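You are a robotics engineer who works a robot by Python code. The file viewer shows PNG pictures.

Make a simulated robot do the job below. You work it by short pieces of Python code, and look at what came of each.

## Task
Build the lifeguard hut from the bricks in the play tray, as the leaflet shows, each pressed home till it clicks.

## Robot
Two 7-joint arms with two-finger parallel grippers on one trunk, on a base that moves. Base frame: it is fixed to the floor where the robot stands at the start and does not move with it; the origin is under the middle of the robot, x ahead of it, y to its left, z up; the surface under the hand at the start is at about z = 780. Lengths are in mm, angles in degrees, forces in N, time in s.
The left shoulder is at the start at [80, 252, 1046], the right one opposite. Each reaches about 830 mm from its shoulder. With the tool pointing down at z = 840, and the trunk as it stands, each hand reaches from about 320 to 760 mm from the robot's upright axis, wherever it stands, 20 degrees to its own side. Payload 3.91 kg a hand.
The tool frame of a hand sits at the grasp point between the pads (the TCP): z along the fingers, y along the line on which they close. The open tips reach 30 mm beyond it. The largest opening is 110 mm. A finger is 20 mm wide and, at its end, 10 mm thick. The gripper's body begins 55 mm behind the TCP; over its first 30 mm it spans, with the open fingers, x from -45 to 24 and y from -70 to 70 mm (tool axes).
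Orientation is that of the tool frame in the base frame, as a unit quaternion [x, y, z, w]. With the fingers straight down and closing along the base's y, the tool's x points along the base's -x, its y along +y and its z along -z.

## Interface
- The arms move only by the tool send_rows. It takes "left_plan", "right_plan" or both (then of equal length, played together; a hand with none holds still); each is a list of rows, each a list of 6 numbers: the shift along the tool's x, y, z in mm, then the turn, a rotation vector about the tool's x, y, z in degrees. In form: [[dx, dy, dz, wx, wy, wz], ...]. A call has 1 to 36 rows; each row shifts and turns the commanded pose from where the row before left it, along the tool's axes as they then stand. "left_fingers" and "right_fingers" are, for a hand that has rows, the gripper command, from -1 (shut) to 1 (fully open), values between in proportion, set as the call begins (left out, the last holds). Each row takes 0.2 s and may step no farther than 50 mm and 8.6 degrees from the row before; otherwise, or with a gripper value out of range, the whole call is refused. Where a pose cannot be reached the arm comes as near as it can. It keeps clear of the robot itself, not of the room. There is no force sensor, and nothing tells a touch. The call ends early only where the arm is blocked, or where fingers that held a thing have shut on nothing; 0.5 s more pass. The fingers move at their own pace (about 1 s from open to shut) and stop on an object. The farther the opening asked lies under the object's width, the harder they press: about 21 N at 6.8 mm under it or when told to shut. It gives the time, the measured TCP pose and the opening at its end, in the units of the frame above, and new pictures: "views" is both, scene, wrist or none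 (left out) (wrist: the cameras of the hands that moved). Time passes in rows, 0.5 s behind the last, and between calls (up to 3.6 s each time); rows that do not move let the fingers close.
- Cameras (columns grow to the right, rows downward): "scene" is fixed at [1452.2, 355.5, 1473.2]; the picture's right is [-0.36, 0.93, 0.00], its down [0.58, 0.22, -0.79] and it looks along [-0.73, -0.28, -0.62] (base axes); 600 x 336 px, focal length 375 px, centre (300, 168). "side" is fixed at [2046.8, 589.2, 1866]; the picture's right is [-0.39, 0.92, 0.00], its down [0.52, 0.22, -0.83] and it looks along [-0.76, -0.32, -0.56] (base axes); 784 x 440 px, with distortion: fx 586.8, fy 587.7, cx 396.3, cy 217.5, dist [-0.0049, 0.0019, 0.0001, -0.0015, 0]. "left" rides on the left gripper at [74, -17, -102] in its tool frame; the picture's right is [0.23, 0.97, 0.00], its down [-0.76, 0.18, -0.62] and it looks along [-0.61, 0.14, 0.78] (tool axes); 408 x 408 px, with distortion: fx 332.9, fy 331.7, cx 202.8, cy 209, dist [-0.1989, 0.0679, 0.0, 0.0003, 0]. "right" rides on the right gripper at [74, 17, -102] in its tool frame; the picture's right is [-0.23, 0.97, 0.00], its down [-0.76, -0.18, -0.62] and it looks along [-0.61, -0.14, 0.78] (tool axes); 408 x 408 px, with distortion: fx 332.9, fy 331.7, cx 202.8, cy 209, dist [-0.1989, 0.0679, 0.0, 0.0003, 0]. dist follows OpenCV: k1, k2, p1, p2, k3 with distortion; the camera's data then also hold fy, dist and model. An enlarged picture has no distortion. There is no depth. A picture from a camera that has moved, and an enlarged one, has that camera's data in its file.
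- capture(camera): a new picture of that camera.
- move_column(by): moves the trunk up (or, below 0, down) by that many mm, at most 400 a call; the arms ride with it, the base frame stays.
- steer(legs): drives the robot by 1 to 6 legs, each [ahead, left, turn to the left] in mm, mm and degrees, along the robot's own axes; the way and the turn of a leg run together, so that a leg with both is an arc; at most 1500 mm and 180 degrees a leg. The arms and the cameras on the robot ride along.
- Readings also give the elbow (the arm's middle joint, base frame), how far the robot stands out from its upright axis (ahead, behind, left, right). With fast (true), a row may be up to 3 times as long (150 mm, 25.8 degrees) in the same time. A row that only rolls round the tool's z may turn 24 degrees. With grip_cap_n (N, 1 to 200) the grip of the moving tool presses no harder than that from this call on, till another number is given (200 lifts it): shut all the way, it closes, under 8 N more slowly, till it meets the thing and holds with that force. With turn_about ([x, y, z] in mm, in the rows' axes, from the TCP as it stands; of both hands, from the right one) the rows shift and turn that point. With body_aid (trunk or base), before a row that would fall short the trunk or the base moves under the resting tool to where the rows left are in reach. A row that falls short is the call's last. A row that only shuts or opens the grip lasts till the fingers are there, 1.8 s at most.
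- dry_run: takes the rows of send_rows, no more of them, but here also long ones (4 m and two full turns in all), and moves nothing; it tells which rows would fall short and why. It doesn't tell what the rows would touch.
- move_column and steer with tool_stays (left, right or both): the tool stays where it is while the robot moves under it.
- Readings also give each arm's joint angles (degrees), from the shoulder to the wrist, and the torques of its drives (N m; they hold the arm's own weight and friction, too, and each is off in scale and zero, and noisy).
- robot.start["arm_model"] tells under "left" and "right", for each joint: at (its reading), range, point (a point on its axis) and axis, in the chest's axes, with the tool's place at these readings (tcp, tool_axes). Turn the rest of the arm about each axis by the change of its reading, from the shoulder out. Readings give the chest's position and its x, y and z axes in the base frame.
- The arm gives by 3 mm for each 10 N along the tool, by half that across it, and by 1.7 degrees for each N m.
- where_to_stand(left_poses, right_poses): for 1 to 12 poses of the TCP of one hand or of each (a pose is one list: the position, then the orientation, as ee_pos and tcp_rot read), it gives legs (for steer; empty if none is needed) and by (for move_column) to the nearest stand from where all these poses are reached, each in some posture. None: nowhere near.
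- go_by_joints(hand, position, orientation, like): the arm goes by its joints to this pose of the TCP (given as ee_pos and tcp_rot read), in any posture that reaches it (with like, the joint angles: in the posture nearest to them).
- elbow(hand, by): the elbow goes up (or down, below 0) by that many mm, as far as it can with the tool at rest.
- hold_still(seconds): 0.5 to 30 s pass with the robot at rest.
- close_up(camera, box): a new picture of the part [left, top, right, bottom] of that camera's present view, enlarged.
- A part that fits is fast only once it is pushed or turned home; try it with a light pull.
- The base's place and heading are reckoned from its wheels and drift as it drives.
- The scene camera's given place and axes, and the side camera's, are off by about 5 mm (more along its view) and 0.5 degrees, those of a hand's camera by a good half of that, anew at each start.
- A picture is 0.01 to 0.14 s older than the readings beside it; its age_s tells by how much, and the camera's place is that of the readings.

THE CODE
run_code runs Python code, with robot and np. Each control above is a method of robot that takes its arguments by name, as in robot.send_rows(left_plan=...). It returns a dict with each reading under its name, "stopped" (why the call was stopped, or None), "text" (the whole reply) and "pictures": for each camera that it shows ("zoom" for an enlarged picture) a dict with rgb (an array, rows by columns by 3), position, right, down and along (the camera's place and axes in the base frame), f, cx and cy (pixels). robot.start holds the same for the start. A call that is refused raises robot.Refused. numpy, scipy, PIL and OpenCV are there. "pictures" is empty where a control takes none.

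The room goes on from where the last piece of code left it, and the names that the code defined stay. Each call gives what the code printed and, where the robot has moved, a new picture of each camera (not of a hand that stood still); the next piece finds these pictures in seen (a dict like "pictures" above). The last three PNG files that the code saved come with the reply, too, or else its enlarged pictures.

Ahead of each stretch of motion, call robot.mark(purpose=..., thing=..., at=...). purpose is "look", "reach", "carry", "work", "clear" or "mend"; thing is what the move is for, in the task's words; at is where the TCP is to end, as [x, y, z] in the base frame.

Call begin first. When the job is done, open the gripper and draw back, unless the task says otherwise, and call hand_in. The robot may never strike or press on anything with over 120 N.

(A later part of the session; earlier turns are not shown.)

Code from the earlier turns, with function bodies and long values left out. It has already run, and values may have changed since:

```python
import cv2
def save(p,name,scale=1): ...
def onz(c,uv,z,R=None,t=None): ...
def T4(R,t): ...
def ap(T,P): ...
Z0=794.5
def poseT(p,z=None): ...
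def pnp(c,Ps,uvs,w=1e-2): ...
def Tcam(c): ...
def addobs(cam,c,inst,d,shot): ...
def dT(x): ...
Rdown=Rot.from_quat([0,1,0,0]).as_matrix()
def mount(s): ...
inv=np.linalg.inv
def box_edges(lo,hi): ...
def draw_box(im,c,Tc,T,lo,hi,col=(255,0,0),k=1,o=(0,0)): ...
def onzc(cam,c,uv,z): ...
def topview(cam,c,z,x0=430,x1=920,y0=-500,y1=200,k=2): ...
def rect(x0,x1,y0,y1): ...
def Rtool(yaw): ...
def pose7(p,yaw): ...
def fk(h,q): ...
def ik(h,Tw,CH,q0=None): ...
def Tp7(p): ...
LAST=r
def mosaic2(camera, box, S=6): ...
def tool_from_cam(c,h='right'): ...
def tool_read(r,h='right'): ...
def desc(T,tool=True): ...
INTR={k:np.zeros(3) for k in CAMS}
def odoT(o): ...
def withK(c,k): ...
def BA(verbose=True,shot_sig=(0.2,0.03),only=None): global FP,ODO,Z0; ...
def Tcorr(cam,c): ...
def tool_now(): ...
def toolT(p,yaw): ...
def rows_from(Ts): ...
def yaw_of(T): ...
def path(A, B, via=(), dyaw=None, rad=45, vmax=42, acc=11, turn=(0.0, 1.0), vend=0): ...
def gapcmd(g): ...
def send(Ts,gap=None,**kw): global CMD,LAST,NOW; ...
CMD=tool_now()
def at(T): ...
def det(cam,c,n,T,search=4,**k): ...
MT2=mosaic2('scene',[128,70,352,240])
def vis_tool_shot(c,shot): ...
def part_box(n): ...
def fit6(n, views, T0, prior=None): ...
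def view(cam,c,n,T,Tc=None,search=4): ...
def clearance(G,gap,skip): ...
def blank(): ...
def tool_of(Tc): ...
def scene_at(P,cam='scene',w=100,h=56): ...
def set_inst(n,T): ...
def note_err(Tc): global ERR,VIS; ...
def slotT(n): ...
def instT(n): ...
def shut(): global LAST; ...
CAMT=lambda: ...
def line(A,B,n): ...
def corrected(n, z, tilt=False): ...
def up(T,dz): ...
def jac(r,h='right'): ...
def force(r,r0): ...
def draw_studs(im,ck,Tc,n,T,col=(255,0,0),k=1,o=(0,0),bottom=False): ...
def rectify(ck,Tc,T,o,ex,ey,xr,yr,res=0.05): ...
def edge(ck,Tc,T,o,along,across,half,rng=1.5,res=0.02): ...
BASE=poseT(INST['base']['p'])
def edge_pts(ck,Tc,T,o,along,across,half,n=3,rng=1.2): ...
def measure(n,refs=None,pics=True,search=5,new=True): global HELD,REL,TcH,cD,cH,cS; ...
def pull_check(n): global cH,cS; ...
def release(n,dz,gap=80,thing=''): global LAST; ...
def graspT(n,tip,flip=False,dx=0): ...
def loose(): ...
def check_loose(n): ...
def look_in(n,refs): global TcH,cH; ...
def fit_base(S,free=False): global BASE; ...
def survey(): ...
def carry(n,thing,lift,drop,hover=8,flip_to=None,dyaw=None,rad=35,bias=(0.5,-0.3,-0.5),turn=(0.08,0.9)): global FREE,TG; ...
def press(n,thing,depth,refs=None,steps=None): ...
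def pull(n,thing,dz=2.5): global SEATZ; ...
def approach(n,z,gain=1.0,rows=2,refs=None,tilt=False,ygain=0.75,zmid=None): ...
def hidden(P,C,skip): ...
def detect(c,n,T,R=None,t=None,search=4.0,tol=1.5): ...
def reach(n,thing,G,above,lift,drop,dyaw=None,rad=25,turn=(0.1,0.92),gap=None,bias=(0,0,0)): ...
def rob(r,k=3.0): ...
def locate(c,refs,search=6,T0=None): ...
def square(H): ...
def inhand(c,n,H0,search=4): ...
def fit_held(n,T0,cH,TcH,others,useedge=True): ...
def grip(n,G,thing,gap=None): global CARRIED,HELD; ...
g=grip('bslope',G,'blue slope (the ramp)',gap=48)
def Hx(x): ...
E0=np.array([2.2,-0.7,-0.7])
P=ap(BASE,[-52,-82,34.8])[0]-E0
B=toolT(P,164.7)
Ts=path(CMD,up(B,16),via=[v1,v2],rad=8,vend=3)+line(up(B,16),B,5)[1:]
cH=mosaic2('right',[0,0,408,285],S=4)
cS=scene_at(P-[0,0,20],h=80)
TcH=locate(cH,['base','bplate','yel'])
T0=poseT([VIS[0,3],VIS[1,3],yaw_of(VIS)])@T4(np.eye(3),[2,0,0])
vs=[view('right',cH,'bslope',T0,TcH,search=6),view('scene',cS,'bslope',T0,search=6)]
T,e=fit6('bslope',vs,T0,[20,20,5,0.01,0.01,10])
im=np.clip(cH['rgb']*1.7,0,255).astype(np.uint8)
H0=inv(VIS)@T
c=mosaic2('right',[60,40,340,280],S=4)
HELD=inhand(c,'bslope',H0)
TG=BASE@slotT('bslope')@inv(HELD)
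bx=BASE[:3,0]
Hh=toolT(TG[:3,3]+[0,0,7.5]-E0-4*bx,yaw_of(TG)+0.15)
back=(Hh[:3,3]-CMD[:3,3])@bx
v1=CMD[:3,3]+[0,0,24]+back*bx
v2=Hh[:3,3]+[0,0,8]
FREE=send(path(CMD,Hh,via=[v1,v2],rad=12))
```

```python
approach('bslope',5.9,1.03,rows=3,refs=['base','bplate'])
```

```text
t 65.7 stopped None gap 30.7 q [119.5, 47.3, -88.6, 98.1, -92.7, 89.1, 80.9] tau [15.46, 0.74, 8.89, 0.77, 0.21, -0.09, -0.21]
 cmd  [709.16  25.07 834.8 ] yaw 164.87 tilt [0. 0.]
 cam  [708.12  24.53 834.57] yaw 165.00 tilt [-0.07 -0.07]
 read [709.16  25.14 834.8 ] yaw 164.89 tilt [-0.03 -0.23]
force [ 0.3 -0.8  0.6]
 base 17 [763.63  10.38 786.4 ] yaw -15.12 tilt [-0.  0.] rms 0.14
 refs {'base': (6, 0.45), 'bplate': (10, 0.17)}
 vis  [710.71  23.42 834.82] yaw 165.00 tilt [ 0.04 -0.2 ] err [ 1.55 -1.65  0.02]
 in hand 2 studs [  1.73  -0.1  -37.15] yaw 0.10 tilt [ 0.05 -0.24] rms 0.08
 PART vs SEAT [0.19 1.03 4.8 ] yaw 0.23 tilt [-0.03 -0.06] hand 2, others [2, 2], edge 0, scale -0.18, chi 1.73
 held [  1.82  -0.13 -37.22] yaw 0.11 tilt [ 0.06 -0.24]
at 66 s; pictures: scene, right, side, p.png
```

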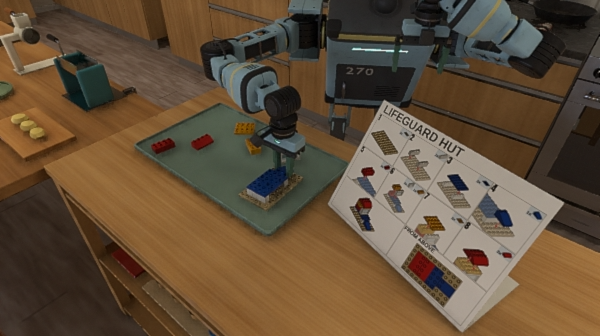

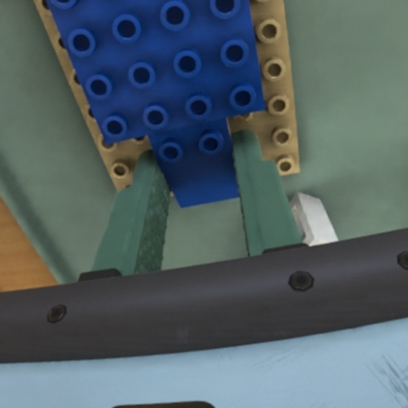

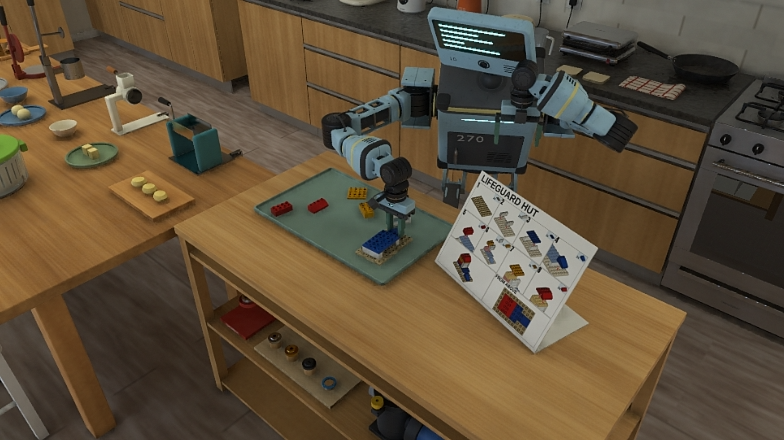

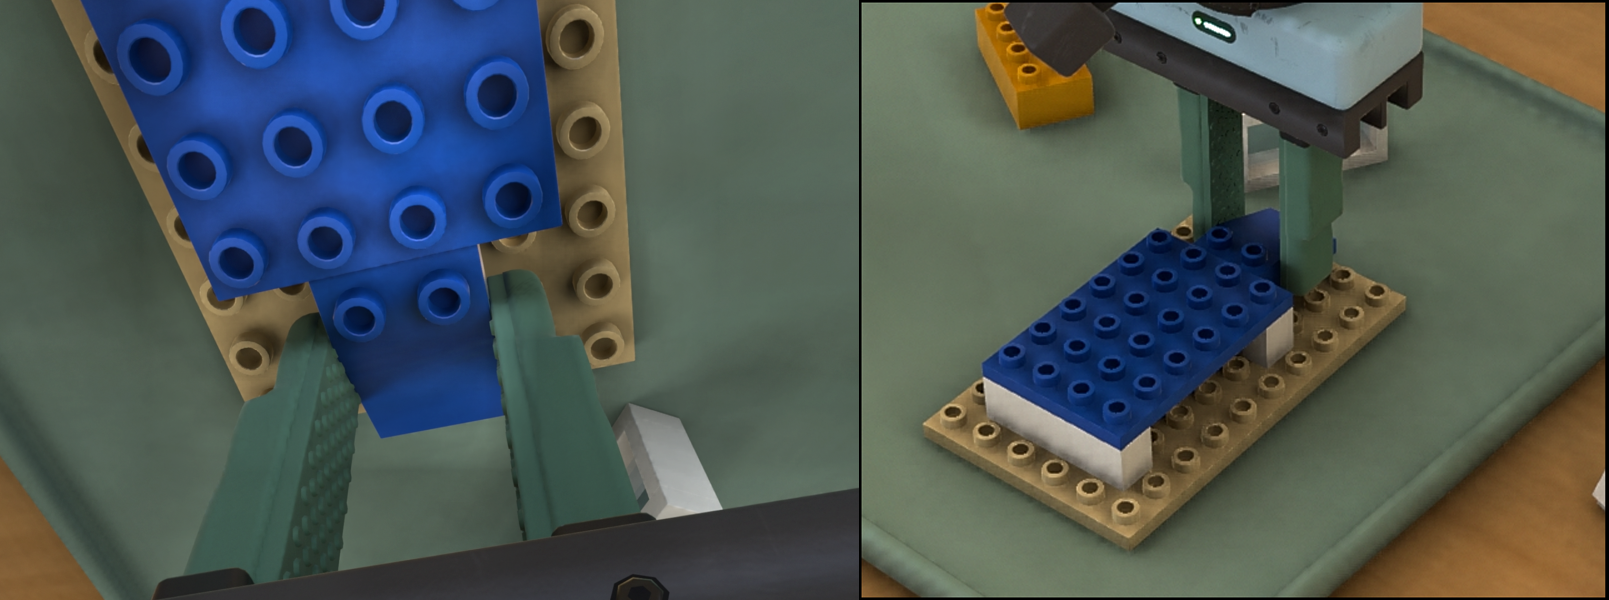

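```python
approach('bslope',3.6,0.9,rows=2,zmid=4.2,refs=['base','bplate'],ygain=0.5)
```

```text
t 66.7 stopped None gap 30.7 q [119.4, 47.1, -88.6, 97.9, -92.9, 89.0, 81.4] tau [14.87, 0.84, 7.76, 1.1, 0.27, 0.06, -0.18]
 cmd  [709.56  25.91 833.6 ] yaw 164.75 tilt [0. 0.]
 cam  [708.91  25.96 833.28] yaw 164.55 tilt [ 0.05 -0.13]
 read [708.96  25.64 832.3 ] yaw 164.53 tilt [-0.14 -0.21]
force [-1.  -1.5 -0.7]
 base 17 [763.81  10.37 786.4 ] yaw -15.37 tilt [-0.  0.] rms 0.14
 refs {'base': (6, 0.44), 'bplate': (10, 0.15)}
 vis  [711.18  24.53 833.53] yaw 164.56 tilt [ 0.09 -0.28] err [ 1.62 -1.38 -0.07]
 in hand 2 studs [  1.76  -0.11 -37.19] yaw 0.10 tilt [ 0.05 -0.24] rms 0.08
 PART vs SEAT [-0.    0.1   3.69] yaw 0.03 tilt [-0.11  0.01] hand 2, others [2, 2], edge 0, scale -0.26, chi 0.39
 held [  1.67  -0.08 -37.04] yaw 0.10 tilt [ 0.05 -0.23]
at 67 s; pictures: scene, side, p.png
```

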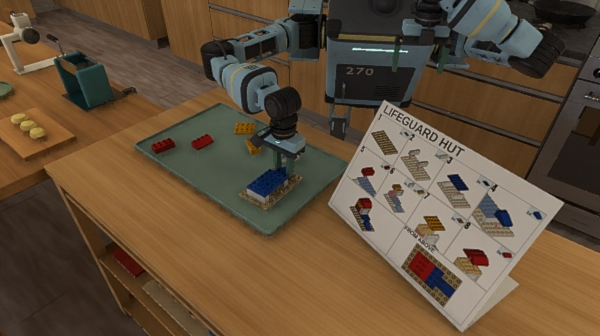

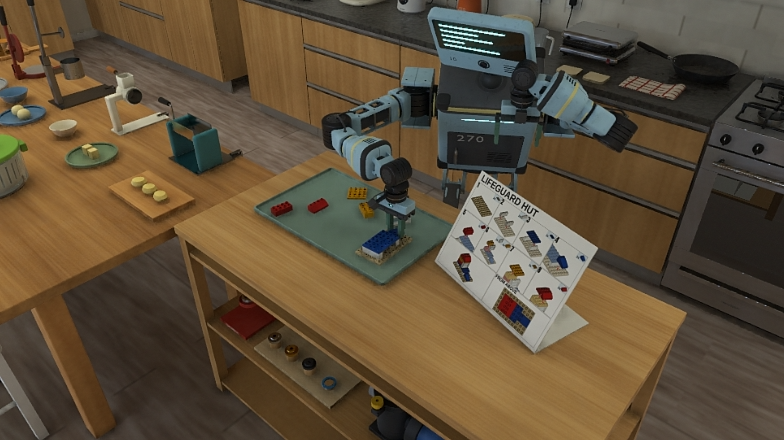

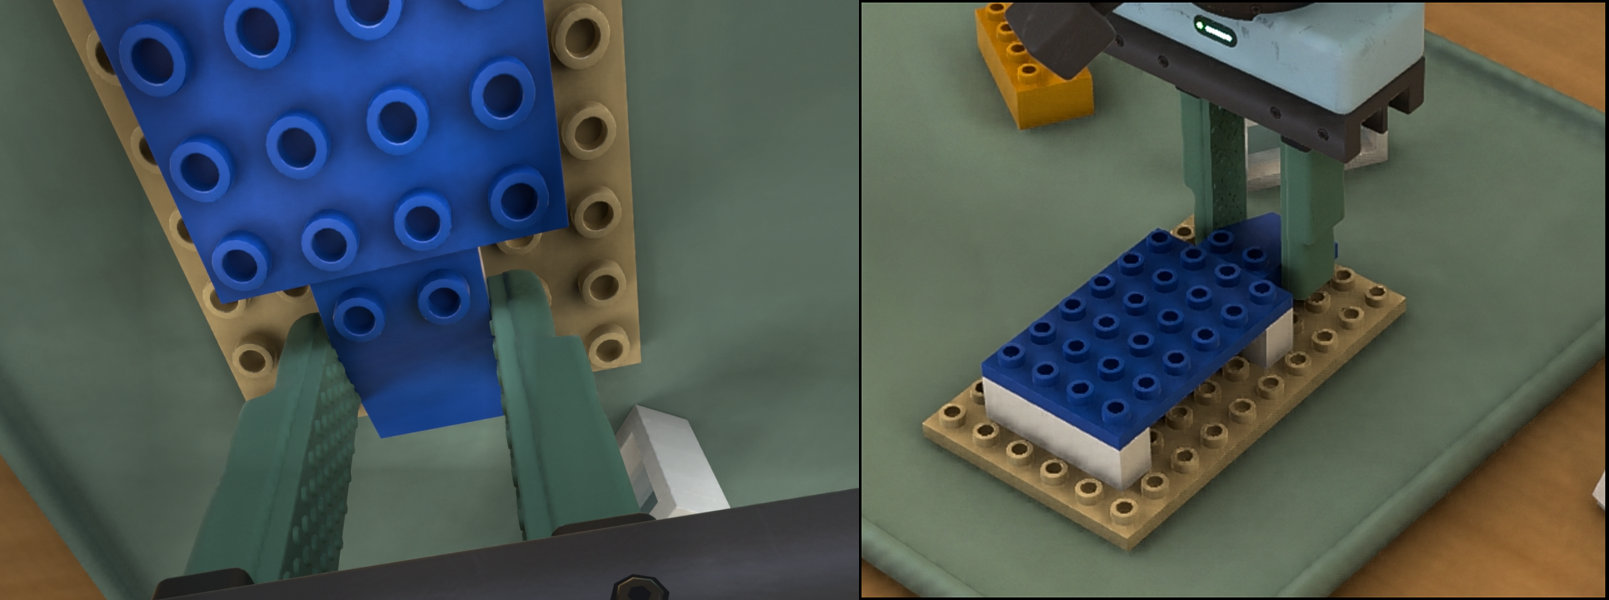

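```python
press('bslope','blue slope (the ramp)',14.5,refs=['base','bplate'])
if abs(REL[2,3])<0.35: pull('bslope','blue slope (the ramp)',2.6)
```

```text
t 68.2 stopped None gap 30.7 q [119.9, 46.9, -90.0, 97.5, -92.8, 87.8, 81.3] tau [5.76, -1.21, 1.75, 0.61, 0.15, -0.81, -0.19]
 cmd  [709.56  25.91 819.1 ] yaw 164.75 tilt [0. 0.]
 cam  [708.97  26.52 830.23] yaw 164.47 tilt [-0.03 -0.13]
 read [709.07  27.04 829.8 ] yaw 164.42 tilt [-0.05 -0.34]
force [  2.3   3.5 -22.2]
 base 17 [763.61  10.66 786.4 ] yaw -15.51 tilt [-0. -0.] rms 0.11
 refs {'base': (6, 0.44), 'bplate': (10, 0.16)}
 vis  [711.01  24.99 829.83] yaw 164.48 tilt [ 0.11 -0.39] err [ 1.45 -0.92 10.73]
 in hand 2 studs [  1.73  -0.12 -37.18] yaw 0.10 tilt [ 0.06 -0.24] rms 0.1
 PART vs SEAT [-0.08  0.05 -0.01] yaw 0.08 tilt [-0.13  0.12] hand 2, others [2, 2], edge 0, scale -0.28, chi 0.62
 held [  1.63  -0.08 -37.03] yaw 0.08 tilt [ 0.08 -0.23]
t 69.2 stopped None gap 30.7 q [120.1, 47.1, -89.8, 97.8, -92.4, 88.3, 81.5] tau [15.73, -0.24, 8.88, 0.38, 0.17, 0.0, -0.24]
 cmd  [709.56  25.91 832.43] yaw 164.75 tilt [0. 0.]
 cam  [708.76  25.79 831.32] yaw 164.38 tilt [-0.1   0.07]
 read [709.16  25.64 830.3 ] yaw 164.42 tilt [-0.11  0.02]
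force [ 1.6  0.9 -0. ]
 part vs seat under pull [-0.09  0.05 -0.  ] yaw 0.07 tilt [-0.15  0.14] 16
 in hand 2 studs [  1.73  -0.12 -37.16] yaw 0.10 tilt [ 0.06 -0.24] rms 0.08
 base 18 [763.66  10.73 787.16] yaw -15.47 tilt [-0.08  0.18] rms 0.12
 base corners lifted by [1.08 0.66 0.45 0.88]
at 69 s; pictures: scene, side, p.png
```

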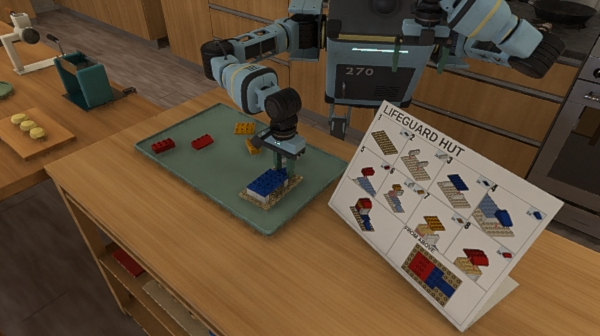

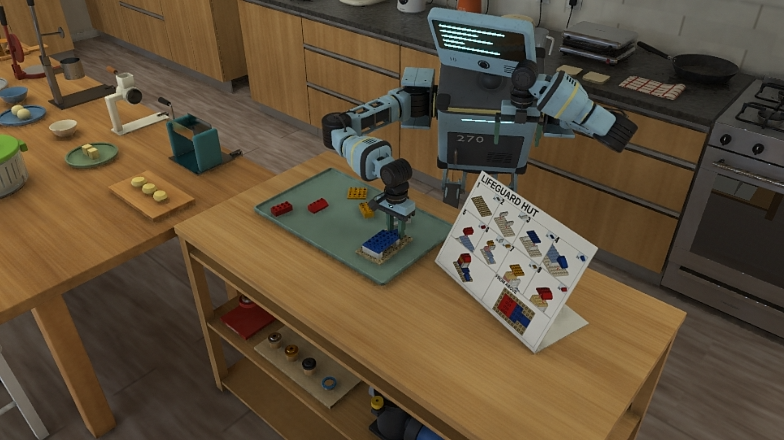

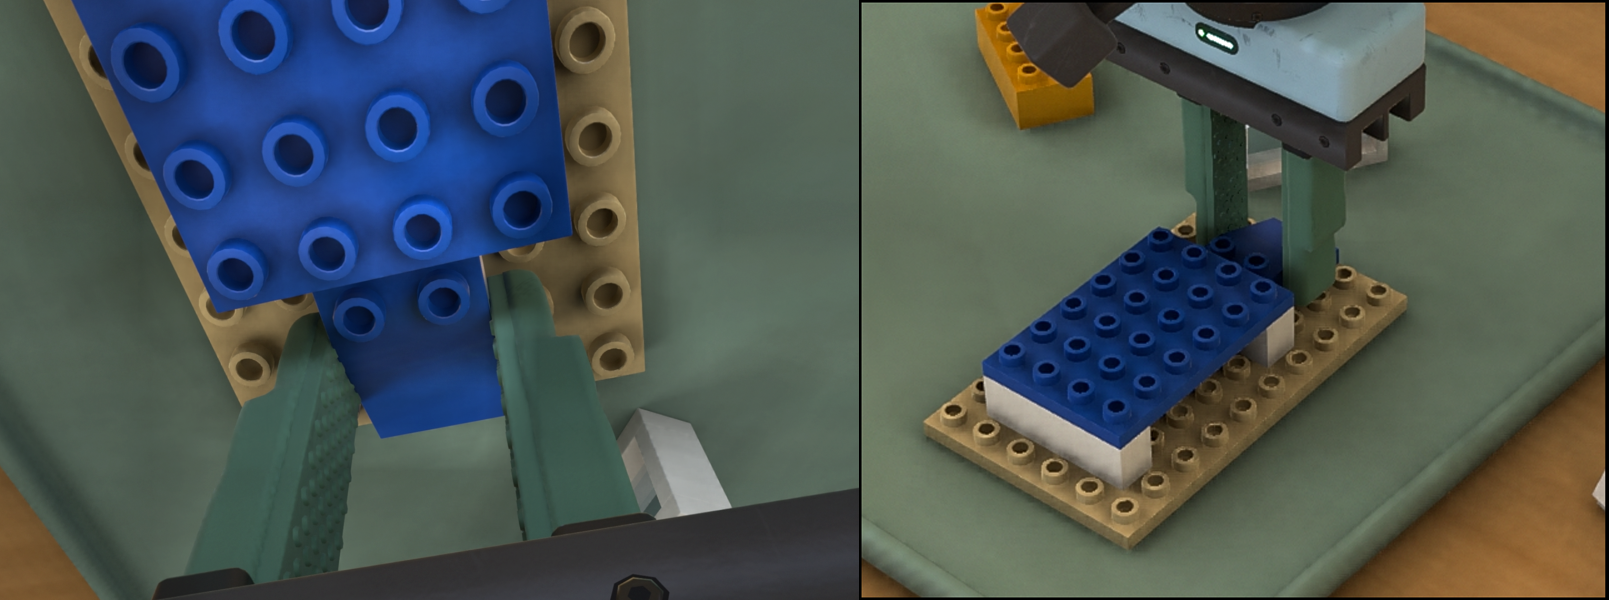

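```python
release('bslope',-1.4,gap=76,thing='blue slope (the ramp)'); CARRIED=None
G=graspT('red',8.5,True)
reach('red','red 2x4 brick',G,22,48,30,rad=22,turn=(0.08,0.93),bias=(1.5,-0.3,-0.5))
S=survey(); look_in('red',['red','rsA'])
```

```text
t 69.8 stopped None gap 30.7 q [120.0, 47.0, -89.8, 97.7, -92.6, 88.1, 81.4] tau [15.38, 0.61, 8.49, 1.2, 0.07, -0.07, -0.16]
 cmd  [709.56  25.91 831.03] yaw 164.75 tilt [0. 0.]
 cam  [709.17  25.8  830.58] yaw 164.58 tilt [-0.02 -0.  ]
 read [710.16  25.64 829.9 ] yaw 164.42 tilt [-0.02 -0.11]
gap 76.0 None
18 every row is in reach
t 74.2 stopped None gap 76.0 q [119.6, 83.3, -87.5, 76.0, -90.2, 88.9, -54.2] tau [8.7, 1.75, 7.95, 0.78, 0.2, -0.14, -0.15]
 cmd  [ 720.22 -376.05  847.4 ] yaw -117.80 tilt [0. 0.]
 cam  [ 715.95 -376.91  847.54] yaw -117.86 tilt [-0.2   0.05]
 read [ 717.58 -377.51  846.1 ] yaw -118.03 tilt [-0.06  0.1 ]
 base 20 [764.01  10.74 786.4 ] yaw -15.48 tilt [0. 0.] rms 0.12
  built bplate 24 [0.05 0.04]
  built bslope 2 [0.   0.06]
 scene sees red 8 [0.1  0.03]
 refs {'red': (8, 0.16)}
 vis  [ 720.39 -377.49  847.73] yaw -117.82 tilt [-0.11 -0.01] err [ 0.16 -1.45  0.33]
 part in tool [ -1.74   0.58 -61.32] yaw -179.97 tilt [-0.06  0.1 ]
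at 74 s; pictures: scene, right, side, p.png
```

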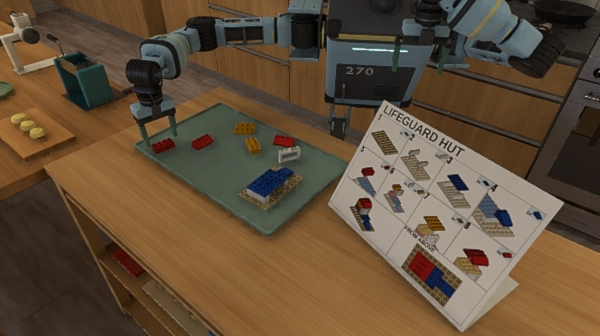

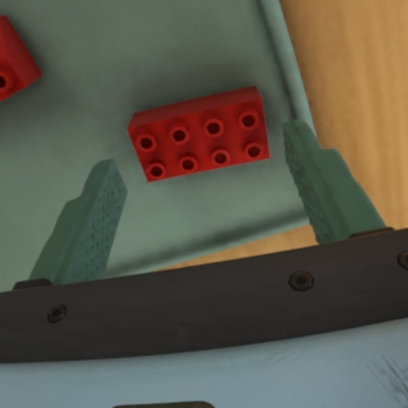

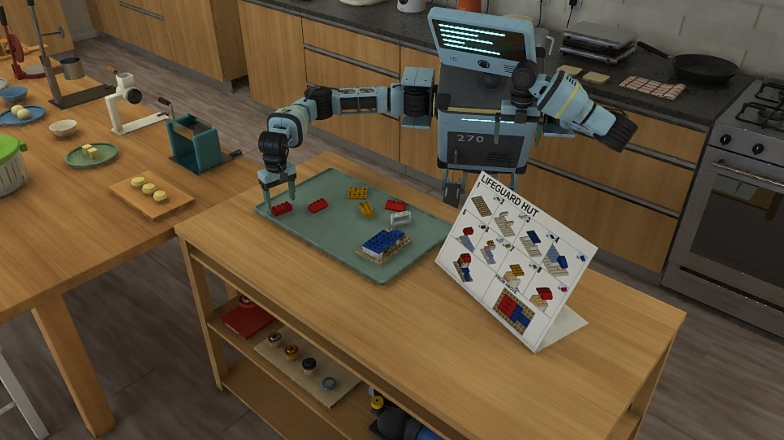

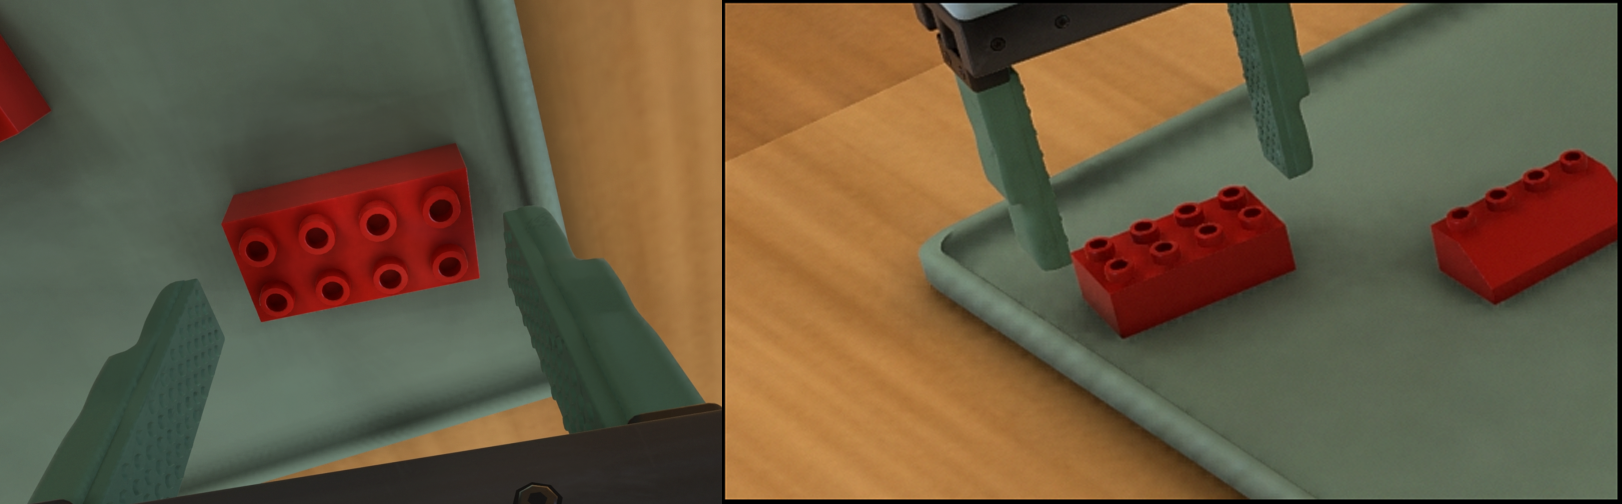

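```python
q=ap(inv(G),onz(withK(cH,INTR['right']),np.array([(478,10),(500,100),(522,190)])*1632/722,Z0+8,TcH[:3,:3],TcH[:3,3])); print(q.round(1))
yr=np.polyval(np.polyfit(q[:,0],q[:,1],1),[10,-10]); print(yr); assert yr.min()>50
g=grip('red',G,'red 2x4 brick')
if 58<g<66:
    carry('red','red 2x4 brick',50,30,rad=25,hover=7.5,bias=(2.4,-0.8,-0.9)); measure('red',refs=['base','bplate'])
```

```text
[[46.3 39.7 30.5]
 [26.  42.9 30.5]
 [ 1.7 46.8 30.5]]
[45.48861733 48.67871331]
Traceback (most recent call last):
  File "code61", line 3, in <module>
    yr=np.polyval(np.polyfit(q[:,0],q[:,1],1),[10,-10]); print(yr); assert yr.min()>50
                                                                           ^^^^^^^^^^^
AssertionError
at 74 s; pictures: none, as the robot has not moved
```

```python
ims=[]
S=scene_at(G[:3,3]+[30,-15,-30])
for ck,Tc_ in((withK(cH,INTR['right']),TcH),(withK(S,INTR['scene']),Tcorr('scene',S)),(withK(MT2,INTR['scene']),Tcorr('scene',S))):
    im=np.clip(rectify(ck,Tc_,G,(0,0,30),(0,1,0),(-1,0,0),(20,80),(-50,40),0.1)*1.5,0,255).astype(np.uint8)
    cv2.rectangle(im,(180,400),(280,600),(255,0,255),1); ims.append(im)
save(np.hstack(ims),'p.png',0.9)
```

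```text
at 74 s; pictures: p.png
```

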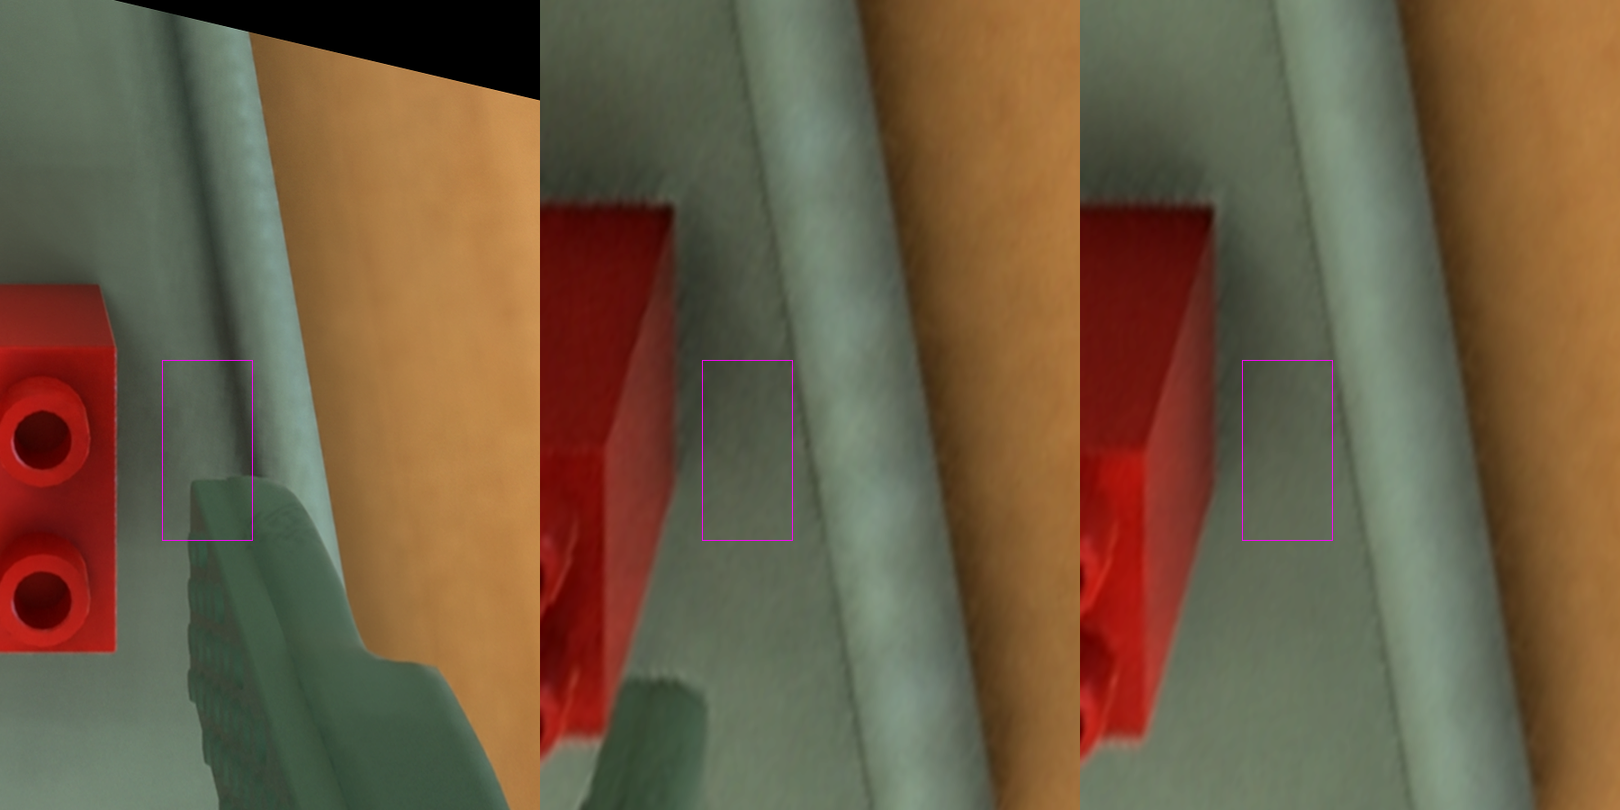

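```python
G=graspT('red',9.5,True)
g=grip('red',G,'red 2x4 brick',gap=72)
if 58<g<66:
    carry('red','red 2x4 brick',50,30,rad=25,hover=7.5,bias=(2.4,-0.8,-0.9)); measure('red',refs=['base','bplate'])
```

```text
t 75.3 stopped None gap 71.8 q [117.0, 82.6, -88.4, 75.5, -89.7, 85.4, -54.1] tau [8.56, 2.25, 7.79, 0.74, 0.16, -0.18, -0.17]
 cmd  [ 721.59 -375.19  825.64] yaw -117.80 tilt [0. 0.]
 cam  [ 719.17 -375.34  824.72] yaw -117.89 tilt [-0.    0.02]
 read [ 720.6  -375.32  824.6 ] yaw -118.03 tilt [-0.06  0.1 ]
t 76.2 gap 62.7 None
 in hand 8 studs [  1.33  -0.19 -38.99] yaw -179.92 tilt [ 0.05 -0.34] rms 0.12
target [811.27  -2.59 857.4 ] yaw 164.44 tilt [-0.04 -0.35]
18 every row is in reach
t 80.1 stopped None gap 62.7 q [123.2, 39.6, -88.2, 70.6, -90.6, 91.8, 61.5] tau [18.45, 0.39, 7.82, 1.15, 0.16, -0.04, -0.21]
 cmd  [808.87  -1.79 865.8 ] yaw 164.44 tilt [0. 0.]
 cam  [807.71  -2.38 866.23] yaw 164.64 tilt [-0.02  0.21]
 read [808.81  -3.57 865.3 ] yaw 164.42 tilt [-0.11  0.02]
 base 19 [763.99  10.74 786.4 ] yaw -15.48 tilt [-0.  0.] rms 0.16
 refs {'base': (11, 0.26), 'bplate': (12, 0.15)}
 vis  [810.3   -3.24 865.24] yaw 164.63 tilt [0.   0.12] err [ 1.43 -1.45 -0.56]
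 in hand 8 studs [  1.29  -0.28 -39.05] yaw 179.98 tilt [-0.07 -0.36] rms 0.1
 PART vs SEAT [-0.77 -0.9   8.08] yaw 0.08 tilt [0.06 0.33] hand 8, others [6, 7], edge 0, scale -0.24, chi 0.85
 held [  1.04  -0.24 -38.76] yaw 179.96 tilt [-0.09 -0.21]
at 80 s; pictures: scene, right, side, p.png
```

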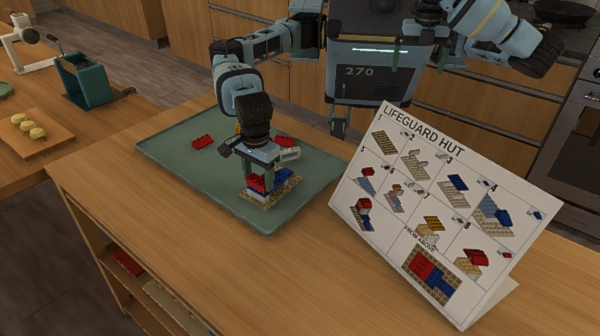

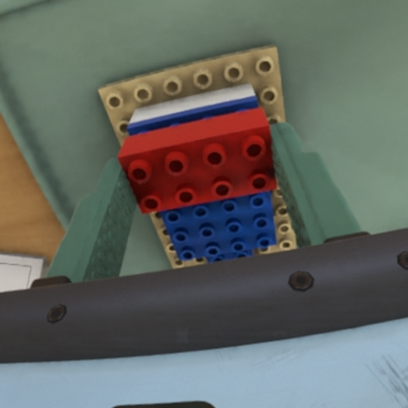

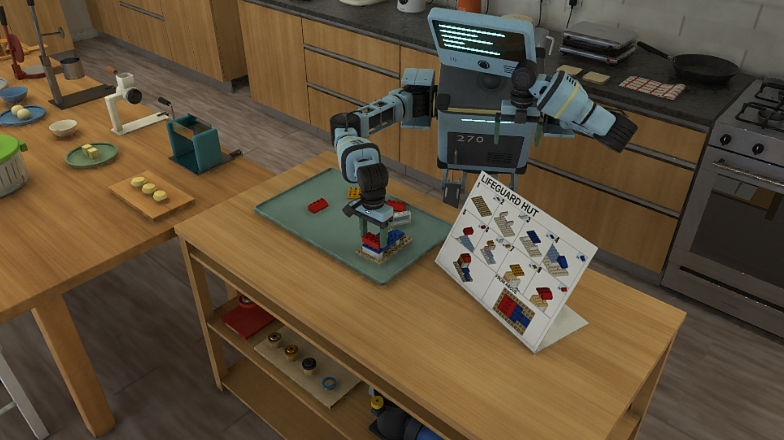

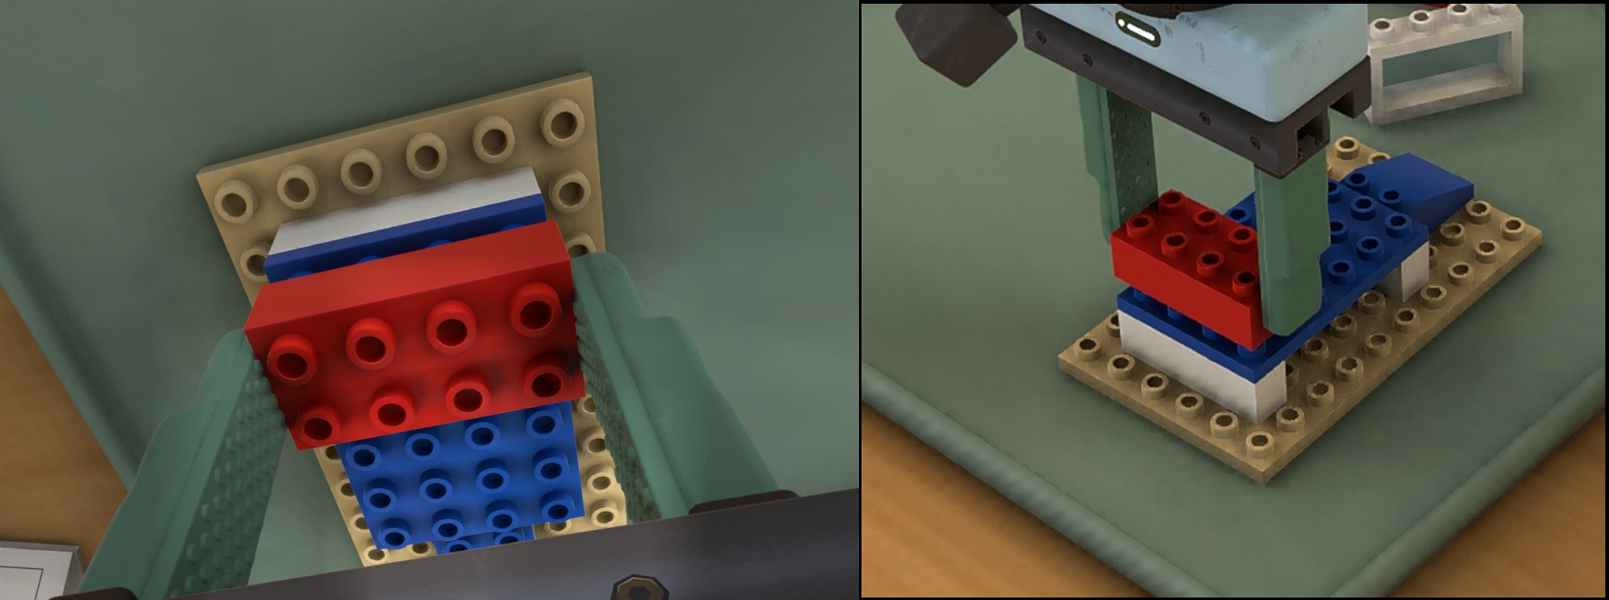

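```python
def caught(): return REL[2,3]<3.95 and np.abs(REL[:2,3]).max()<0.35
def centred(): return np.abs(REL[:2,3]).max()<0.2 and REL[2,3]<4.6
def seat(n,refs,tries=3):
    approach(n,3.4,0.85,rows=2,zmid=5.0,refs=refs,ygain=0.6)
    for i in range(tries):
        if caught() or centred(): return True
        F=-force(LAST,FREE)[2]
        dz=0.1 if F>2.0 else (0.5 if F>1.2 else 0.9)
        approach(n,min(REL[2,3],4.5)-dz,0.9,rows=2,refs=refs,ygain=0.6)
    return caught() or centred()
def finish(n,thing,refs,depth):
    if seat(n,refs):
        press(n,thing,depth,refs=refs)
        if abs(REL[2,3])<0.35: pull(n,thing,3.0)
finish('red','red 2x4 brick',['base','bplate'],17)
```

```text
t 80.9 stopped None gap 62.7 q [122.8, 39.4, -88.2, 70.2, -90.8, 91.4, 61.3] tau [17.64, -0.35, 7.48, 0.53, 0.13, -0.09, -0.19]
 cmd  [809.7   -1.23 861.12] yaw 164.39 tilt [0. 0.]
 cam  [809.63  -2.43 861.7 ] yaw 164.58 tilt [-0.14  0.16]
 read [808.82  -2.37 860.6 ] yaw 164.42 tilt [-0.11  0.02]
force [ 2.2  1.2 -2.3]
 base 19 [763.99  10.75 786.4 ] yaw -15.48 tilt [-0.  0.] rms 0.16
 refs {'base': (9, 0.25), 'bplate': (12, 0.12)}
 vis  [811.39  -2.94 861.  ] yaw 164.65 tilt [-0.    0.12] err [ 1.69 -1.71 -0.12]
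 in hand 8 studs [  1.31  -0.28 -39.06] yaw 179.98 tilt [-0.08 -0.37] rms 0.11
 PART vs SEAT [ 0.31 -0.4   4.12] yaw 0.13 tilt [-0.08  0.36] hand 8, others [6, 7], edge 0, scale -0.43, chi 1.33
 held [  0.94  -0.16 -38.49] yaw 180.00 tilt [ 0.04 -0.24]
t 81.4 stopped None gap 62.7 q [122.8, 39.4, -88.2, 70.3, -90.8, 91.4, 61.9] tau [17.78, -0.74, 7.71, 0.95, 0.16, -0.1, -0.17]
 cmd  [ 8.0953e+02 -8.1000e-01  8.6102e+02] yaw 164.31 tilt [0. 0.]
 cam  [ 8.0964e+02 -6.5000e-01  8.6131e+02] yaw 164.12 tilt [-0.12 -0.01]
 read [808.72  -1.47 860.2 ] yaw 164.08 tilt [-0.1   0.13]
force [ 1.4  1.9 -1.8]
 base 17 [764.05  10.37 786.4 ] yaw -15.34 tilt [-0.  0.] rms 0.12
 refs {'base': (8, 0.24), 'bplate': (12, 0.13)}
 vis  [811.24  -2.78 860.98] yaw 164.40 tilt [0.01 0.1 ] err [ 1.71 -1.97 -0.04]
 in hand 8 studs [  1.31  -0.28 -39.06] yaw 179.98 tilt [-0.08 -0.38] rms 0.11
 PART vs SEAT [-0.15  0.03  3.78] yaw -0.29 tilt [0.01 0.19] hand 8, others [6, 7], edge 0, scale -0.18, chi 1.47
 held [  1.07  -0.23 -38.8 ] yaw 179.98 tilt [-0.02 -0.09]
t 83.0 stopped None gap 62.9 q [122.2, 39.3, -88.2, 70.3, -91.4, 90.7, 62.0] tau [6.59, -1.74, 1.76, 1.24, 0.21, -0.78, -0.12]
 cmd  [ 8.0953e+02 -8.1000e-01  8.4402e+02] yaw 164.31 tilt [0. 0.]
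 cam  [8.0831e+02 2.3000e-01 8.5741e+02] yaw 164.09 tilt [ 0.02 -0.26]
 read [808.72  -1.47 856.8 ] yaw 163.96 tilt [-0.16 -0.32]
force [  3.    4.1 -22.7]
 base 18 [763.78  11.97 786.4 ] yaw -15.82 tilt [-0.  0.] rms 0.11
 refs {'base': (8, 0.27), 'bplate': (8, 0.19)}
 vis  [810.77  -1.59 856.56] yaw 164.14 tilt [ 0.08 -0.3 ] err [ 1.24 -0.78 12.54]
 in hand 8 studs [  1.37  -0.26 -38.51] yaw 179.97 tilt [-0.02 -0.73] rms 0.1
 PART vs SEAT [-0.    0.06  0.03] yaw -0.09 tilt [0.14 0.29] hand 8, others [7, 7], edge 0, scale -0.30, chi 1.94
 held [  1.09  -0.19 -38.12] yaw 179.95 tilt [ 0.01 -0.56]
t 84.2 stopped None gap 62.5 q [122.6, 39.3, -88.0, 70.4, -91.1, 91.3, 62.0] tau [18.14, -0.45, 8.01, 0.57, 0.17, -0.02, -0.19]
 cmd  [ 8.0953e+02 -8.1000e-01  8.5956e+02] yaw 164.31 tilt [0. 0.]
 cam  [ 8.0852e+02 -6.4000e-01  8.5896e+02] yaw 164.22 tilt [-0.1   0.02]
 read [809.23  -0.88 858.  ] yaw 163.96 tilt [-0.13 -0.1 ]
force [ 1.9  1.4 -1.1]
 part vs seat under pull [-0.    0.03  0.04] yaw -0.09 tilt [0.16 0.27] 16
 in hand 8 studs [  1.38  -0.27 -38.5 ] yaw 179.98 tilt [-0.01 -0.75] rms 0.11
 base 17 [763.72  12.11 789.53] yaw -15.83 tilt [-0.08  0.42] rms 0.12
 base corners lifted by [3.83 2.76 2.44 3.51]
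at 84 s; pictures: scene, right, side, p.png
```

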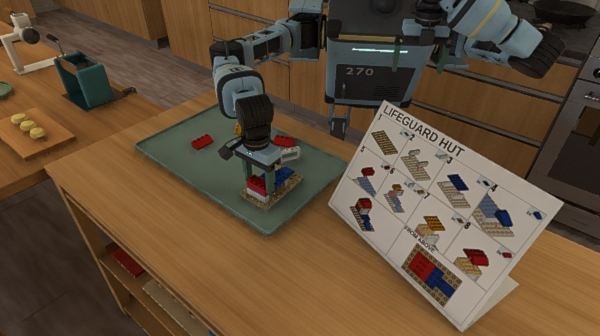

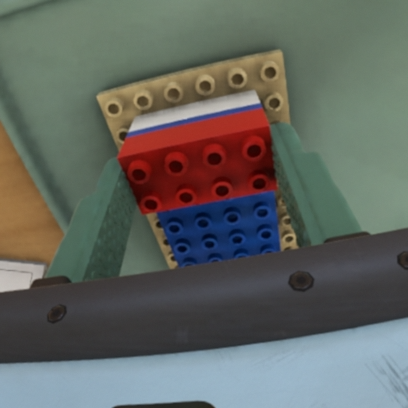

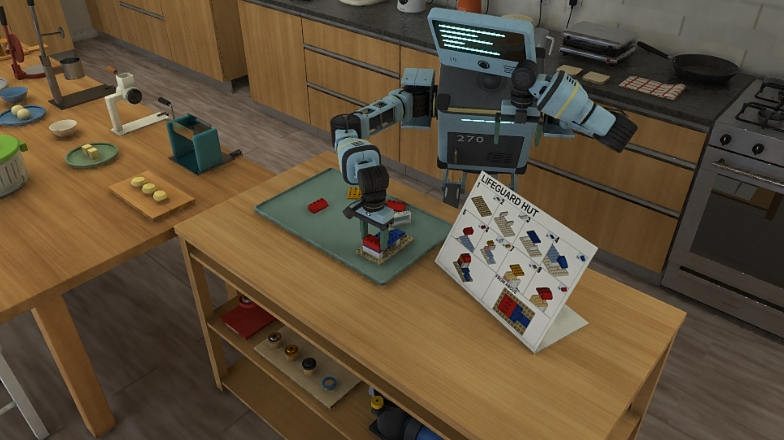

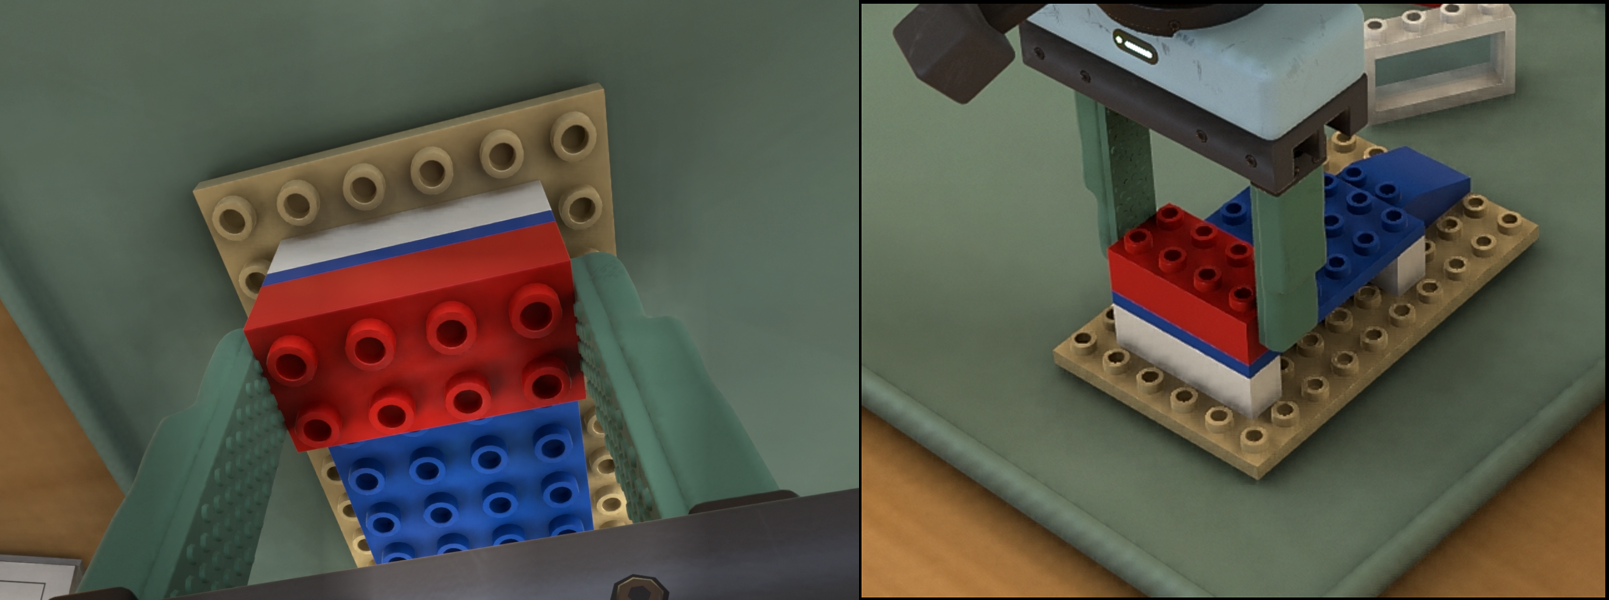

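```python
np.set_printoptions(suppress=True)
release('red',-2.6,gap=78,thing='red 2x4 brick'); CARRIED=None
G=graspT('win',14,True); print(clearance(G,78,['win']))
reach('win','white window',G,35,34,24,rad=18,turn=(0.12,0.95),bias=(1.8,-0.3,-0.6))
S=survey(); look_in('win',['win','base','rsB','bslope'])
```

```text
t 84.7 stopped None gap 62.5 q [122.3, 39.4, -88.1, 70.3, -91.2, 91.1, 61.9] tau [17.72, 0.3, 7.74, 0.76, 0.1, -0.1, -0.23]
 cmd  [809.53  -0.81 856.96] yaw 164.31 tilt [0. 0.]
 cam  [809.81  -1.46 855.93] yaw 164.15 tilt [-0.04  0.05]
 read [809.13  -0.57 855.8 ] yaw 163.96 tilt [-0.13 -0.1 ]
gap 77.5 None
{'base': 7.3}
14 every row is in reach
t 88.1 stopped None gap 77.5 q [121.7, 55.2, -86.3, 117.6, -89.7, 92.4, 35.1] tau [12.99, 0.51, 7.98, 0.39, 0.15, -0.08, -0.18]
 cmd  [629.28   9.03 866.  ] yaw -137.63 tilt [0. 0.]
 cam  [628.66  10.18 865.81] yaw -137.64 tilt [ 0.1  -0.11]
 read [628.88   9.35 865.5 ] yaw -137.63 tilt [ 0.04 -0.11]
 base 18 [764.31  11.06 786.4 ] yaw -15.82 tilt [-0.  0.] rms 0.13
  built bplate 12 [0.   0.04]
  built bslope 2 [0.04 0.  ]
  built red 8 [0.01 0.04]
 scene sees win 4 [0.06 0.01]
 refs {'win': (4, 0.49), 'base': (3, 0.23), 'rsB': (2, 0.12)}
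 vis  [630.95   9.94 866.17] yaw -137.59 tilt [ 0.31 -0.06] err [1.67 0.91 0.17]
 part in tool [  1.07   1.25 -79.76] yaw 179.96 tilt [ 0.19 -0.25]
at 88 s; pictures: scene, right, side, p.png
```

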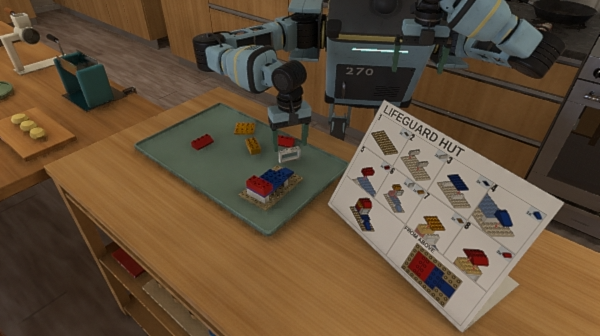

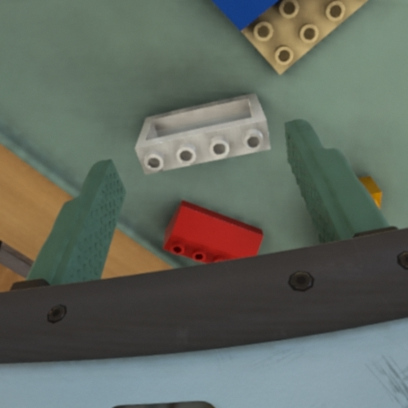

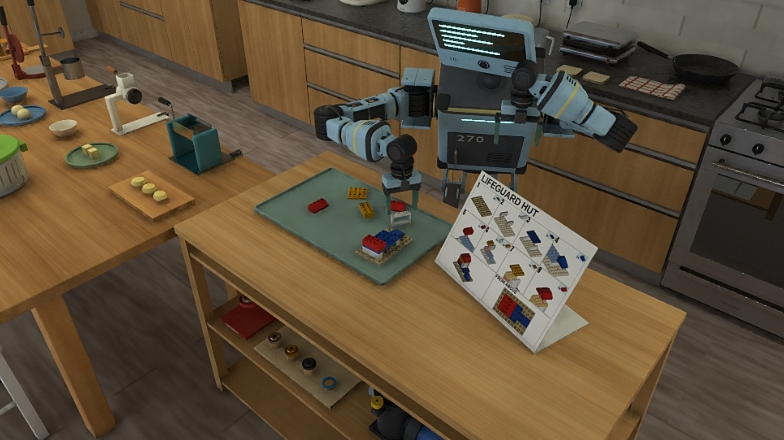

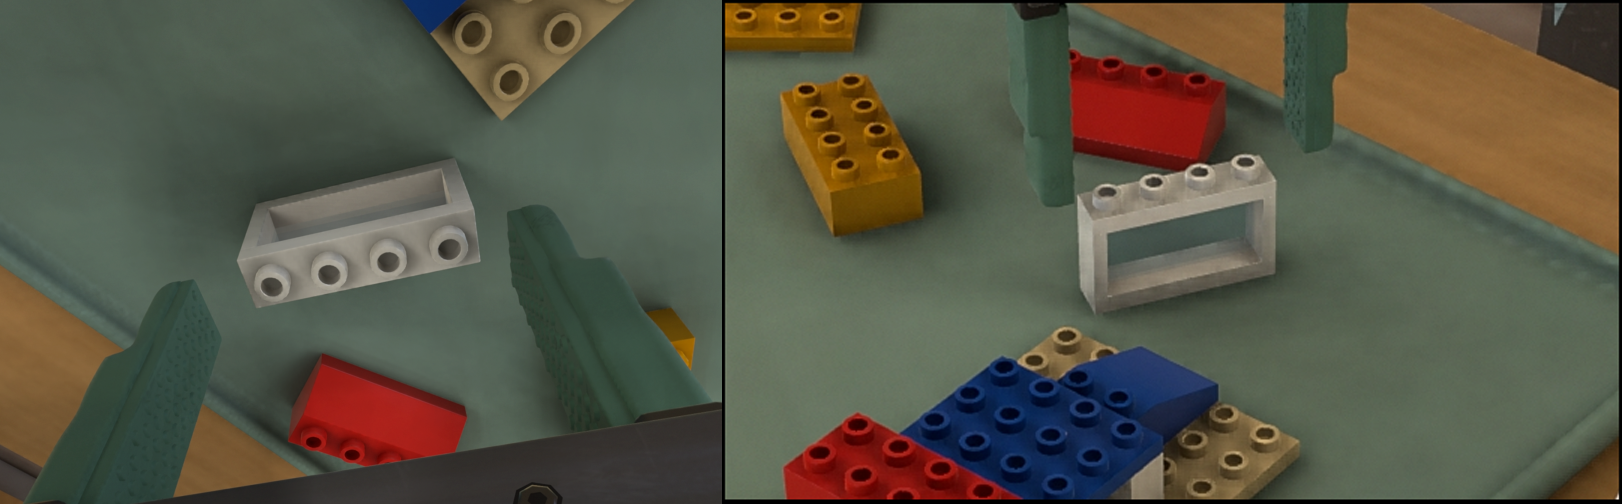

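```python
USE_EDGE={'win'}
g=grip('win',G,'white window')
if 58<g<66:
    carry('win','white window',62,24,rad=22,hover=7.5,bias=(2.0,-0.9,-0.6),turn=(0.12,0.8)); measure('win',refs=['base','bplate','red'])
```

```text
t 89.2 stopped None gap 77.5 q [119.4, 55.4, -90.0, 117.4, -93.5, 88.0, 34.9] tau [12.69, 0.82, 7.94, 1.18, 0.09, -0.11, -0.18]
 cmd  [629.75   8.   830.26] yaw -137.63 tilt [0. 0.]
 cam  [628.58   8.31 830.09] yaw -137.63 tilt [ 0.12 -0.11]
 read [629.18  10.05 828.  ] yaw -137.73 tilt [ 0.04 -0.11]
t 90.3 gap 63.0 None
 in hand 4 studs [  0.49  -0.25 -43.44] yaw -179.84 tilt [0.03 0.  ] rms 0.16
target [772.4    8.48 861.84] yaw 164.02 tilt [ 0.03 -0.01]
15 every row is in reach
t 93.5 stopped None gap 63.0 q [123.1, 43.3, -87.3, 82.6, -90.7, 92.7, 70.4] tau [16.55, 0.32, 8.08, 1.01, 0.12, -0.11, -0.2]
 cmd  [770.4    9.38 869.94] yaw 164.02 tilt [0. 0.]
 cam  [768.96   9.57 868.93] yaw 164.12 tilt [-0.28  0.01]
 read [769.97   8.03 868.7 ] yaw 163.96 tilt [-0.23  0.03]
 base 17 [764.29  11.1  786.4 ] yaw -15.83 tilt [-0.  0.] rms 0.14
 refs {'base': (10, 0.35), 'bplate': (4, 0.63), 'red': (8, 0.2)}
 vis  [771.34   7.87 869.44] yaw 164.01 tilt [-0.17 -0.11] err [ 0.94 -1.51 -0.5 ]
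 in hand 4 studs [  0.37  -0.23 -43.33] yaw -179.87 tilt [0.05 0.  ] rms 0.05
 PART vs SEAT [-0.52 -1.15  8.13] yaw -0.04 tilt [-0.21  0.11] hand 4, others [3, 3], edge 3, scale -0.39, chi 0.68
 held [  0.3   -0.14 -42.92] yaw -179.88 tilt [ 0.08 -0.26]
at 94 s; pictures: scene, right, side, p.png
```

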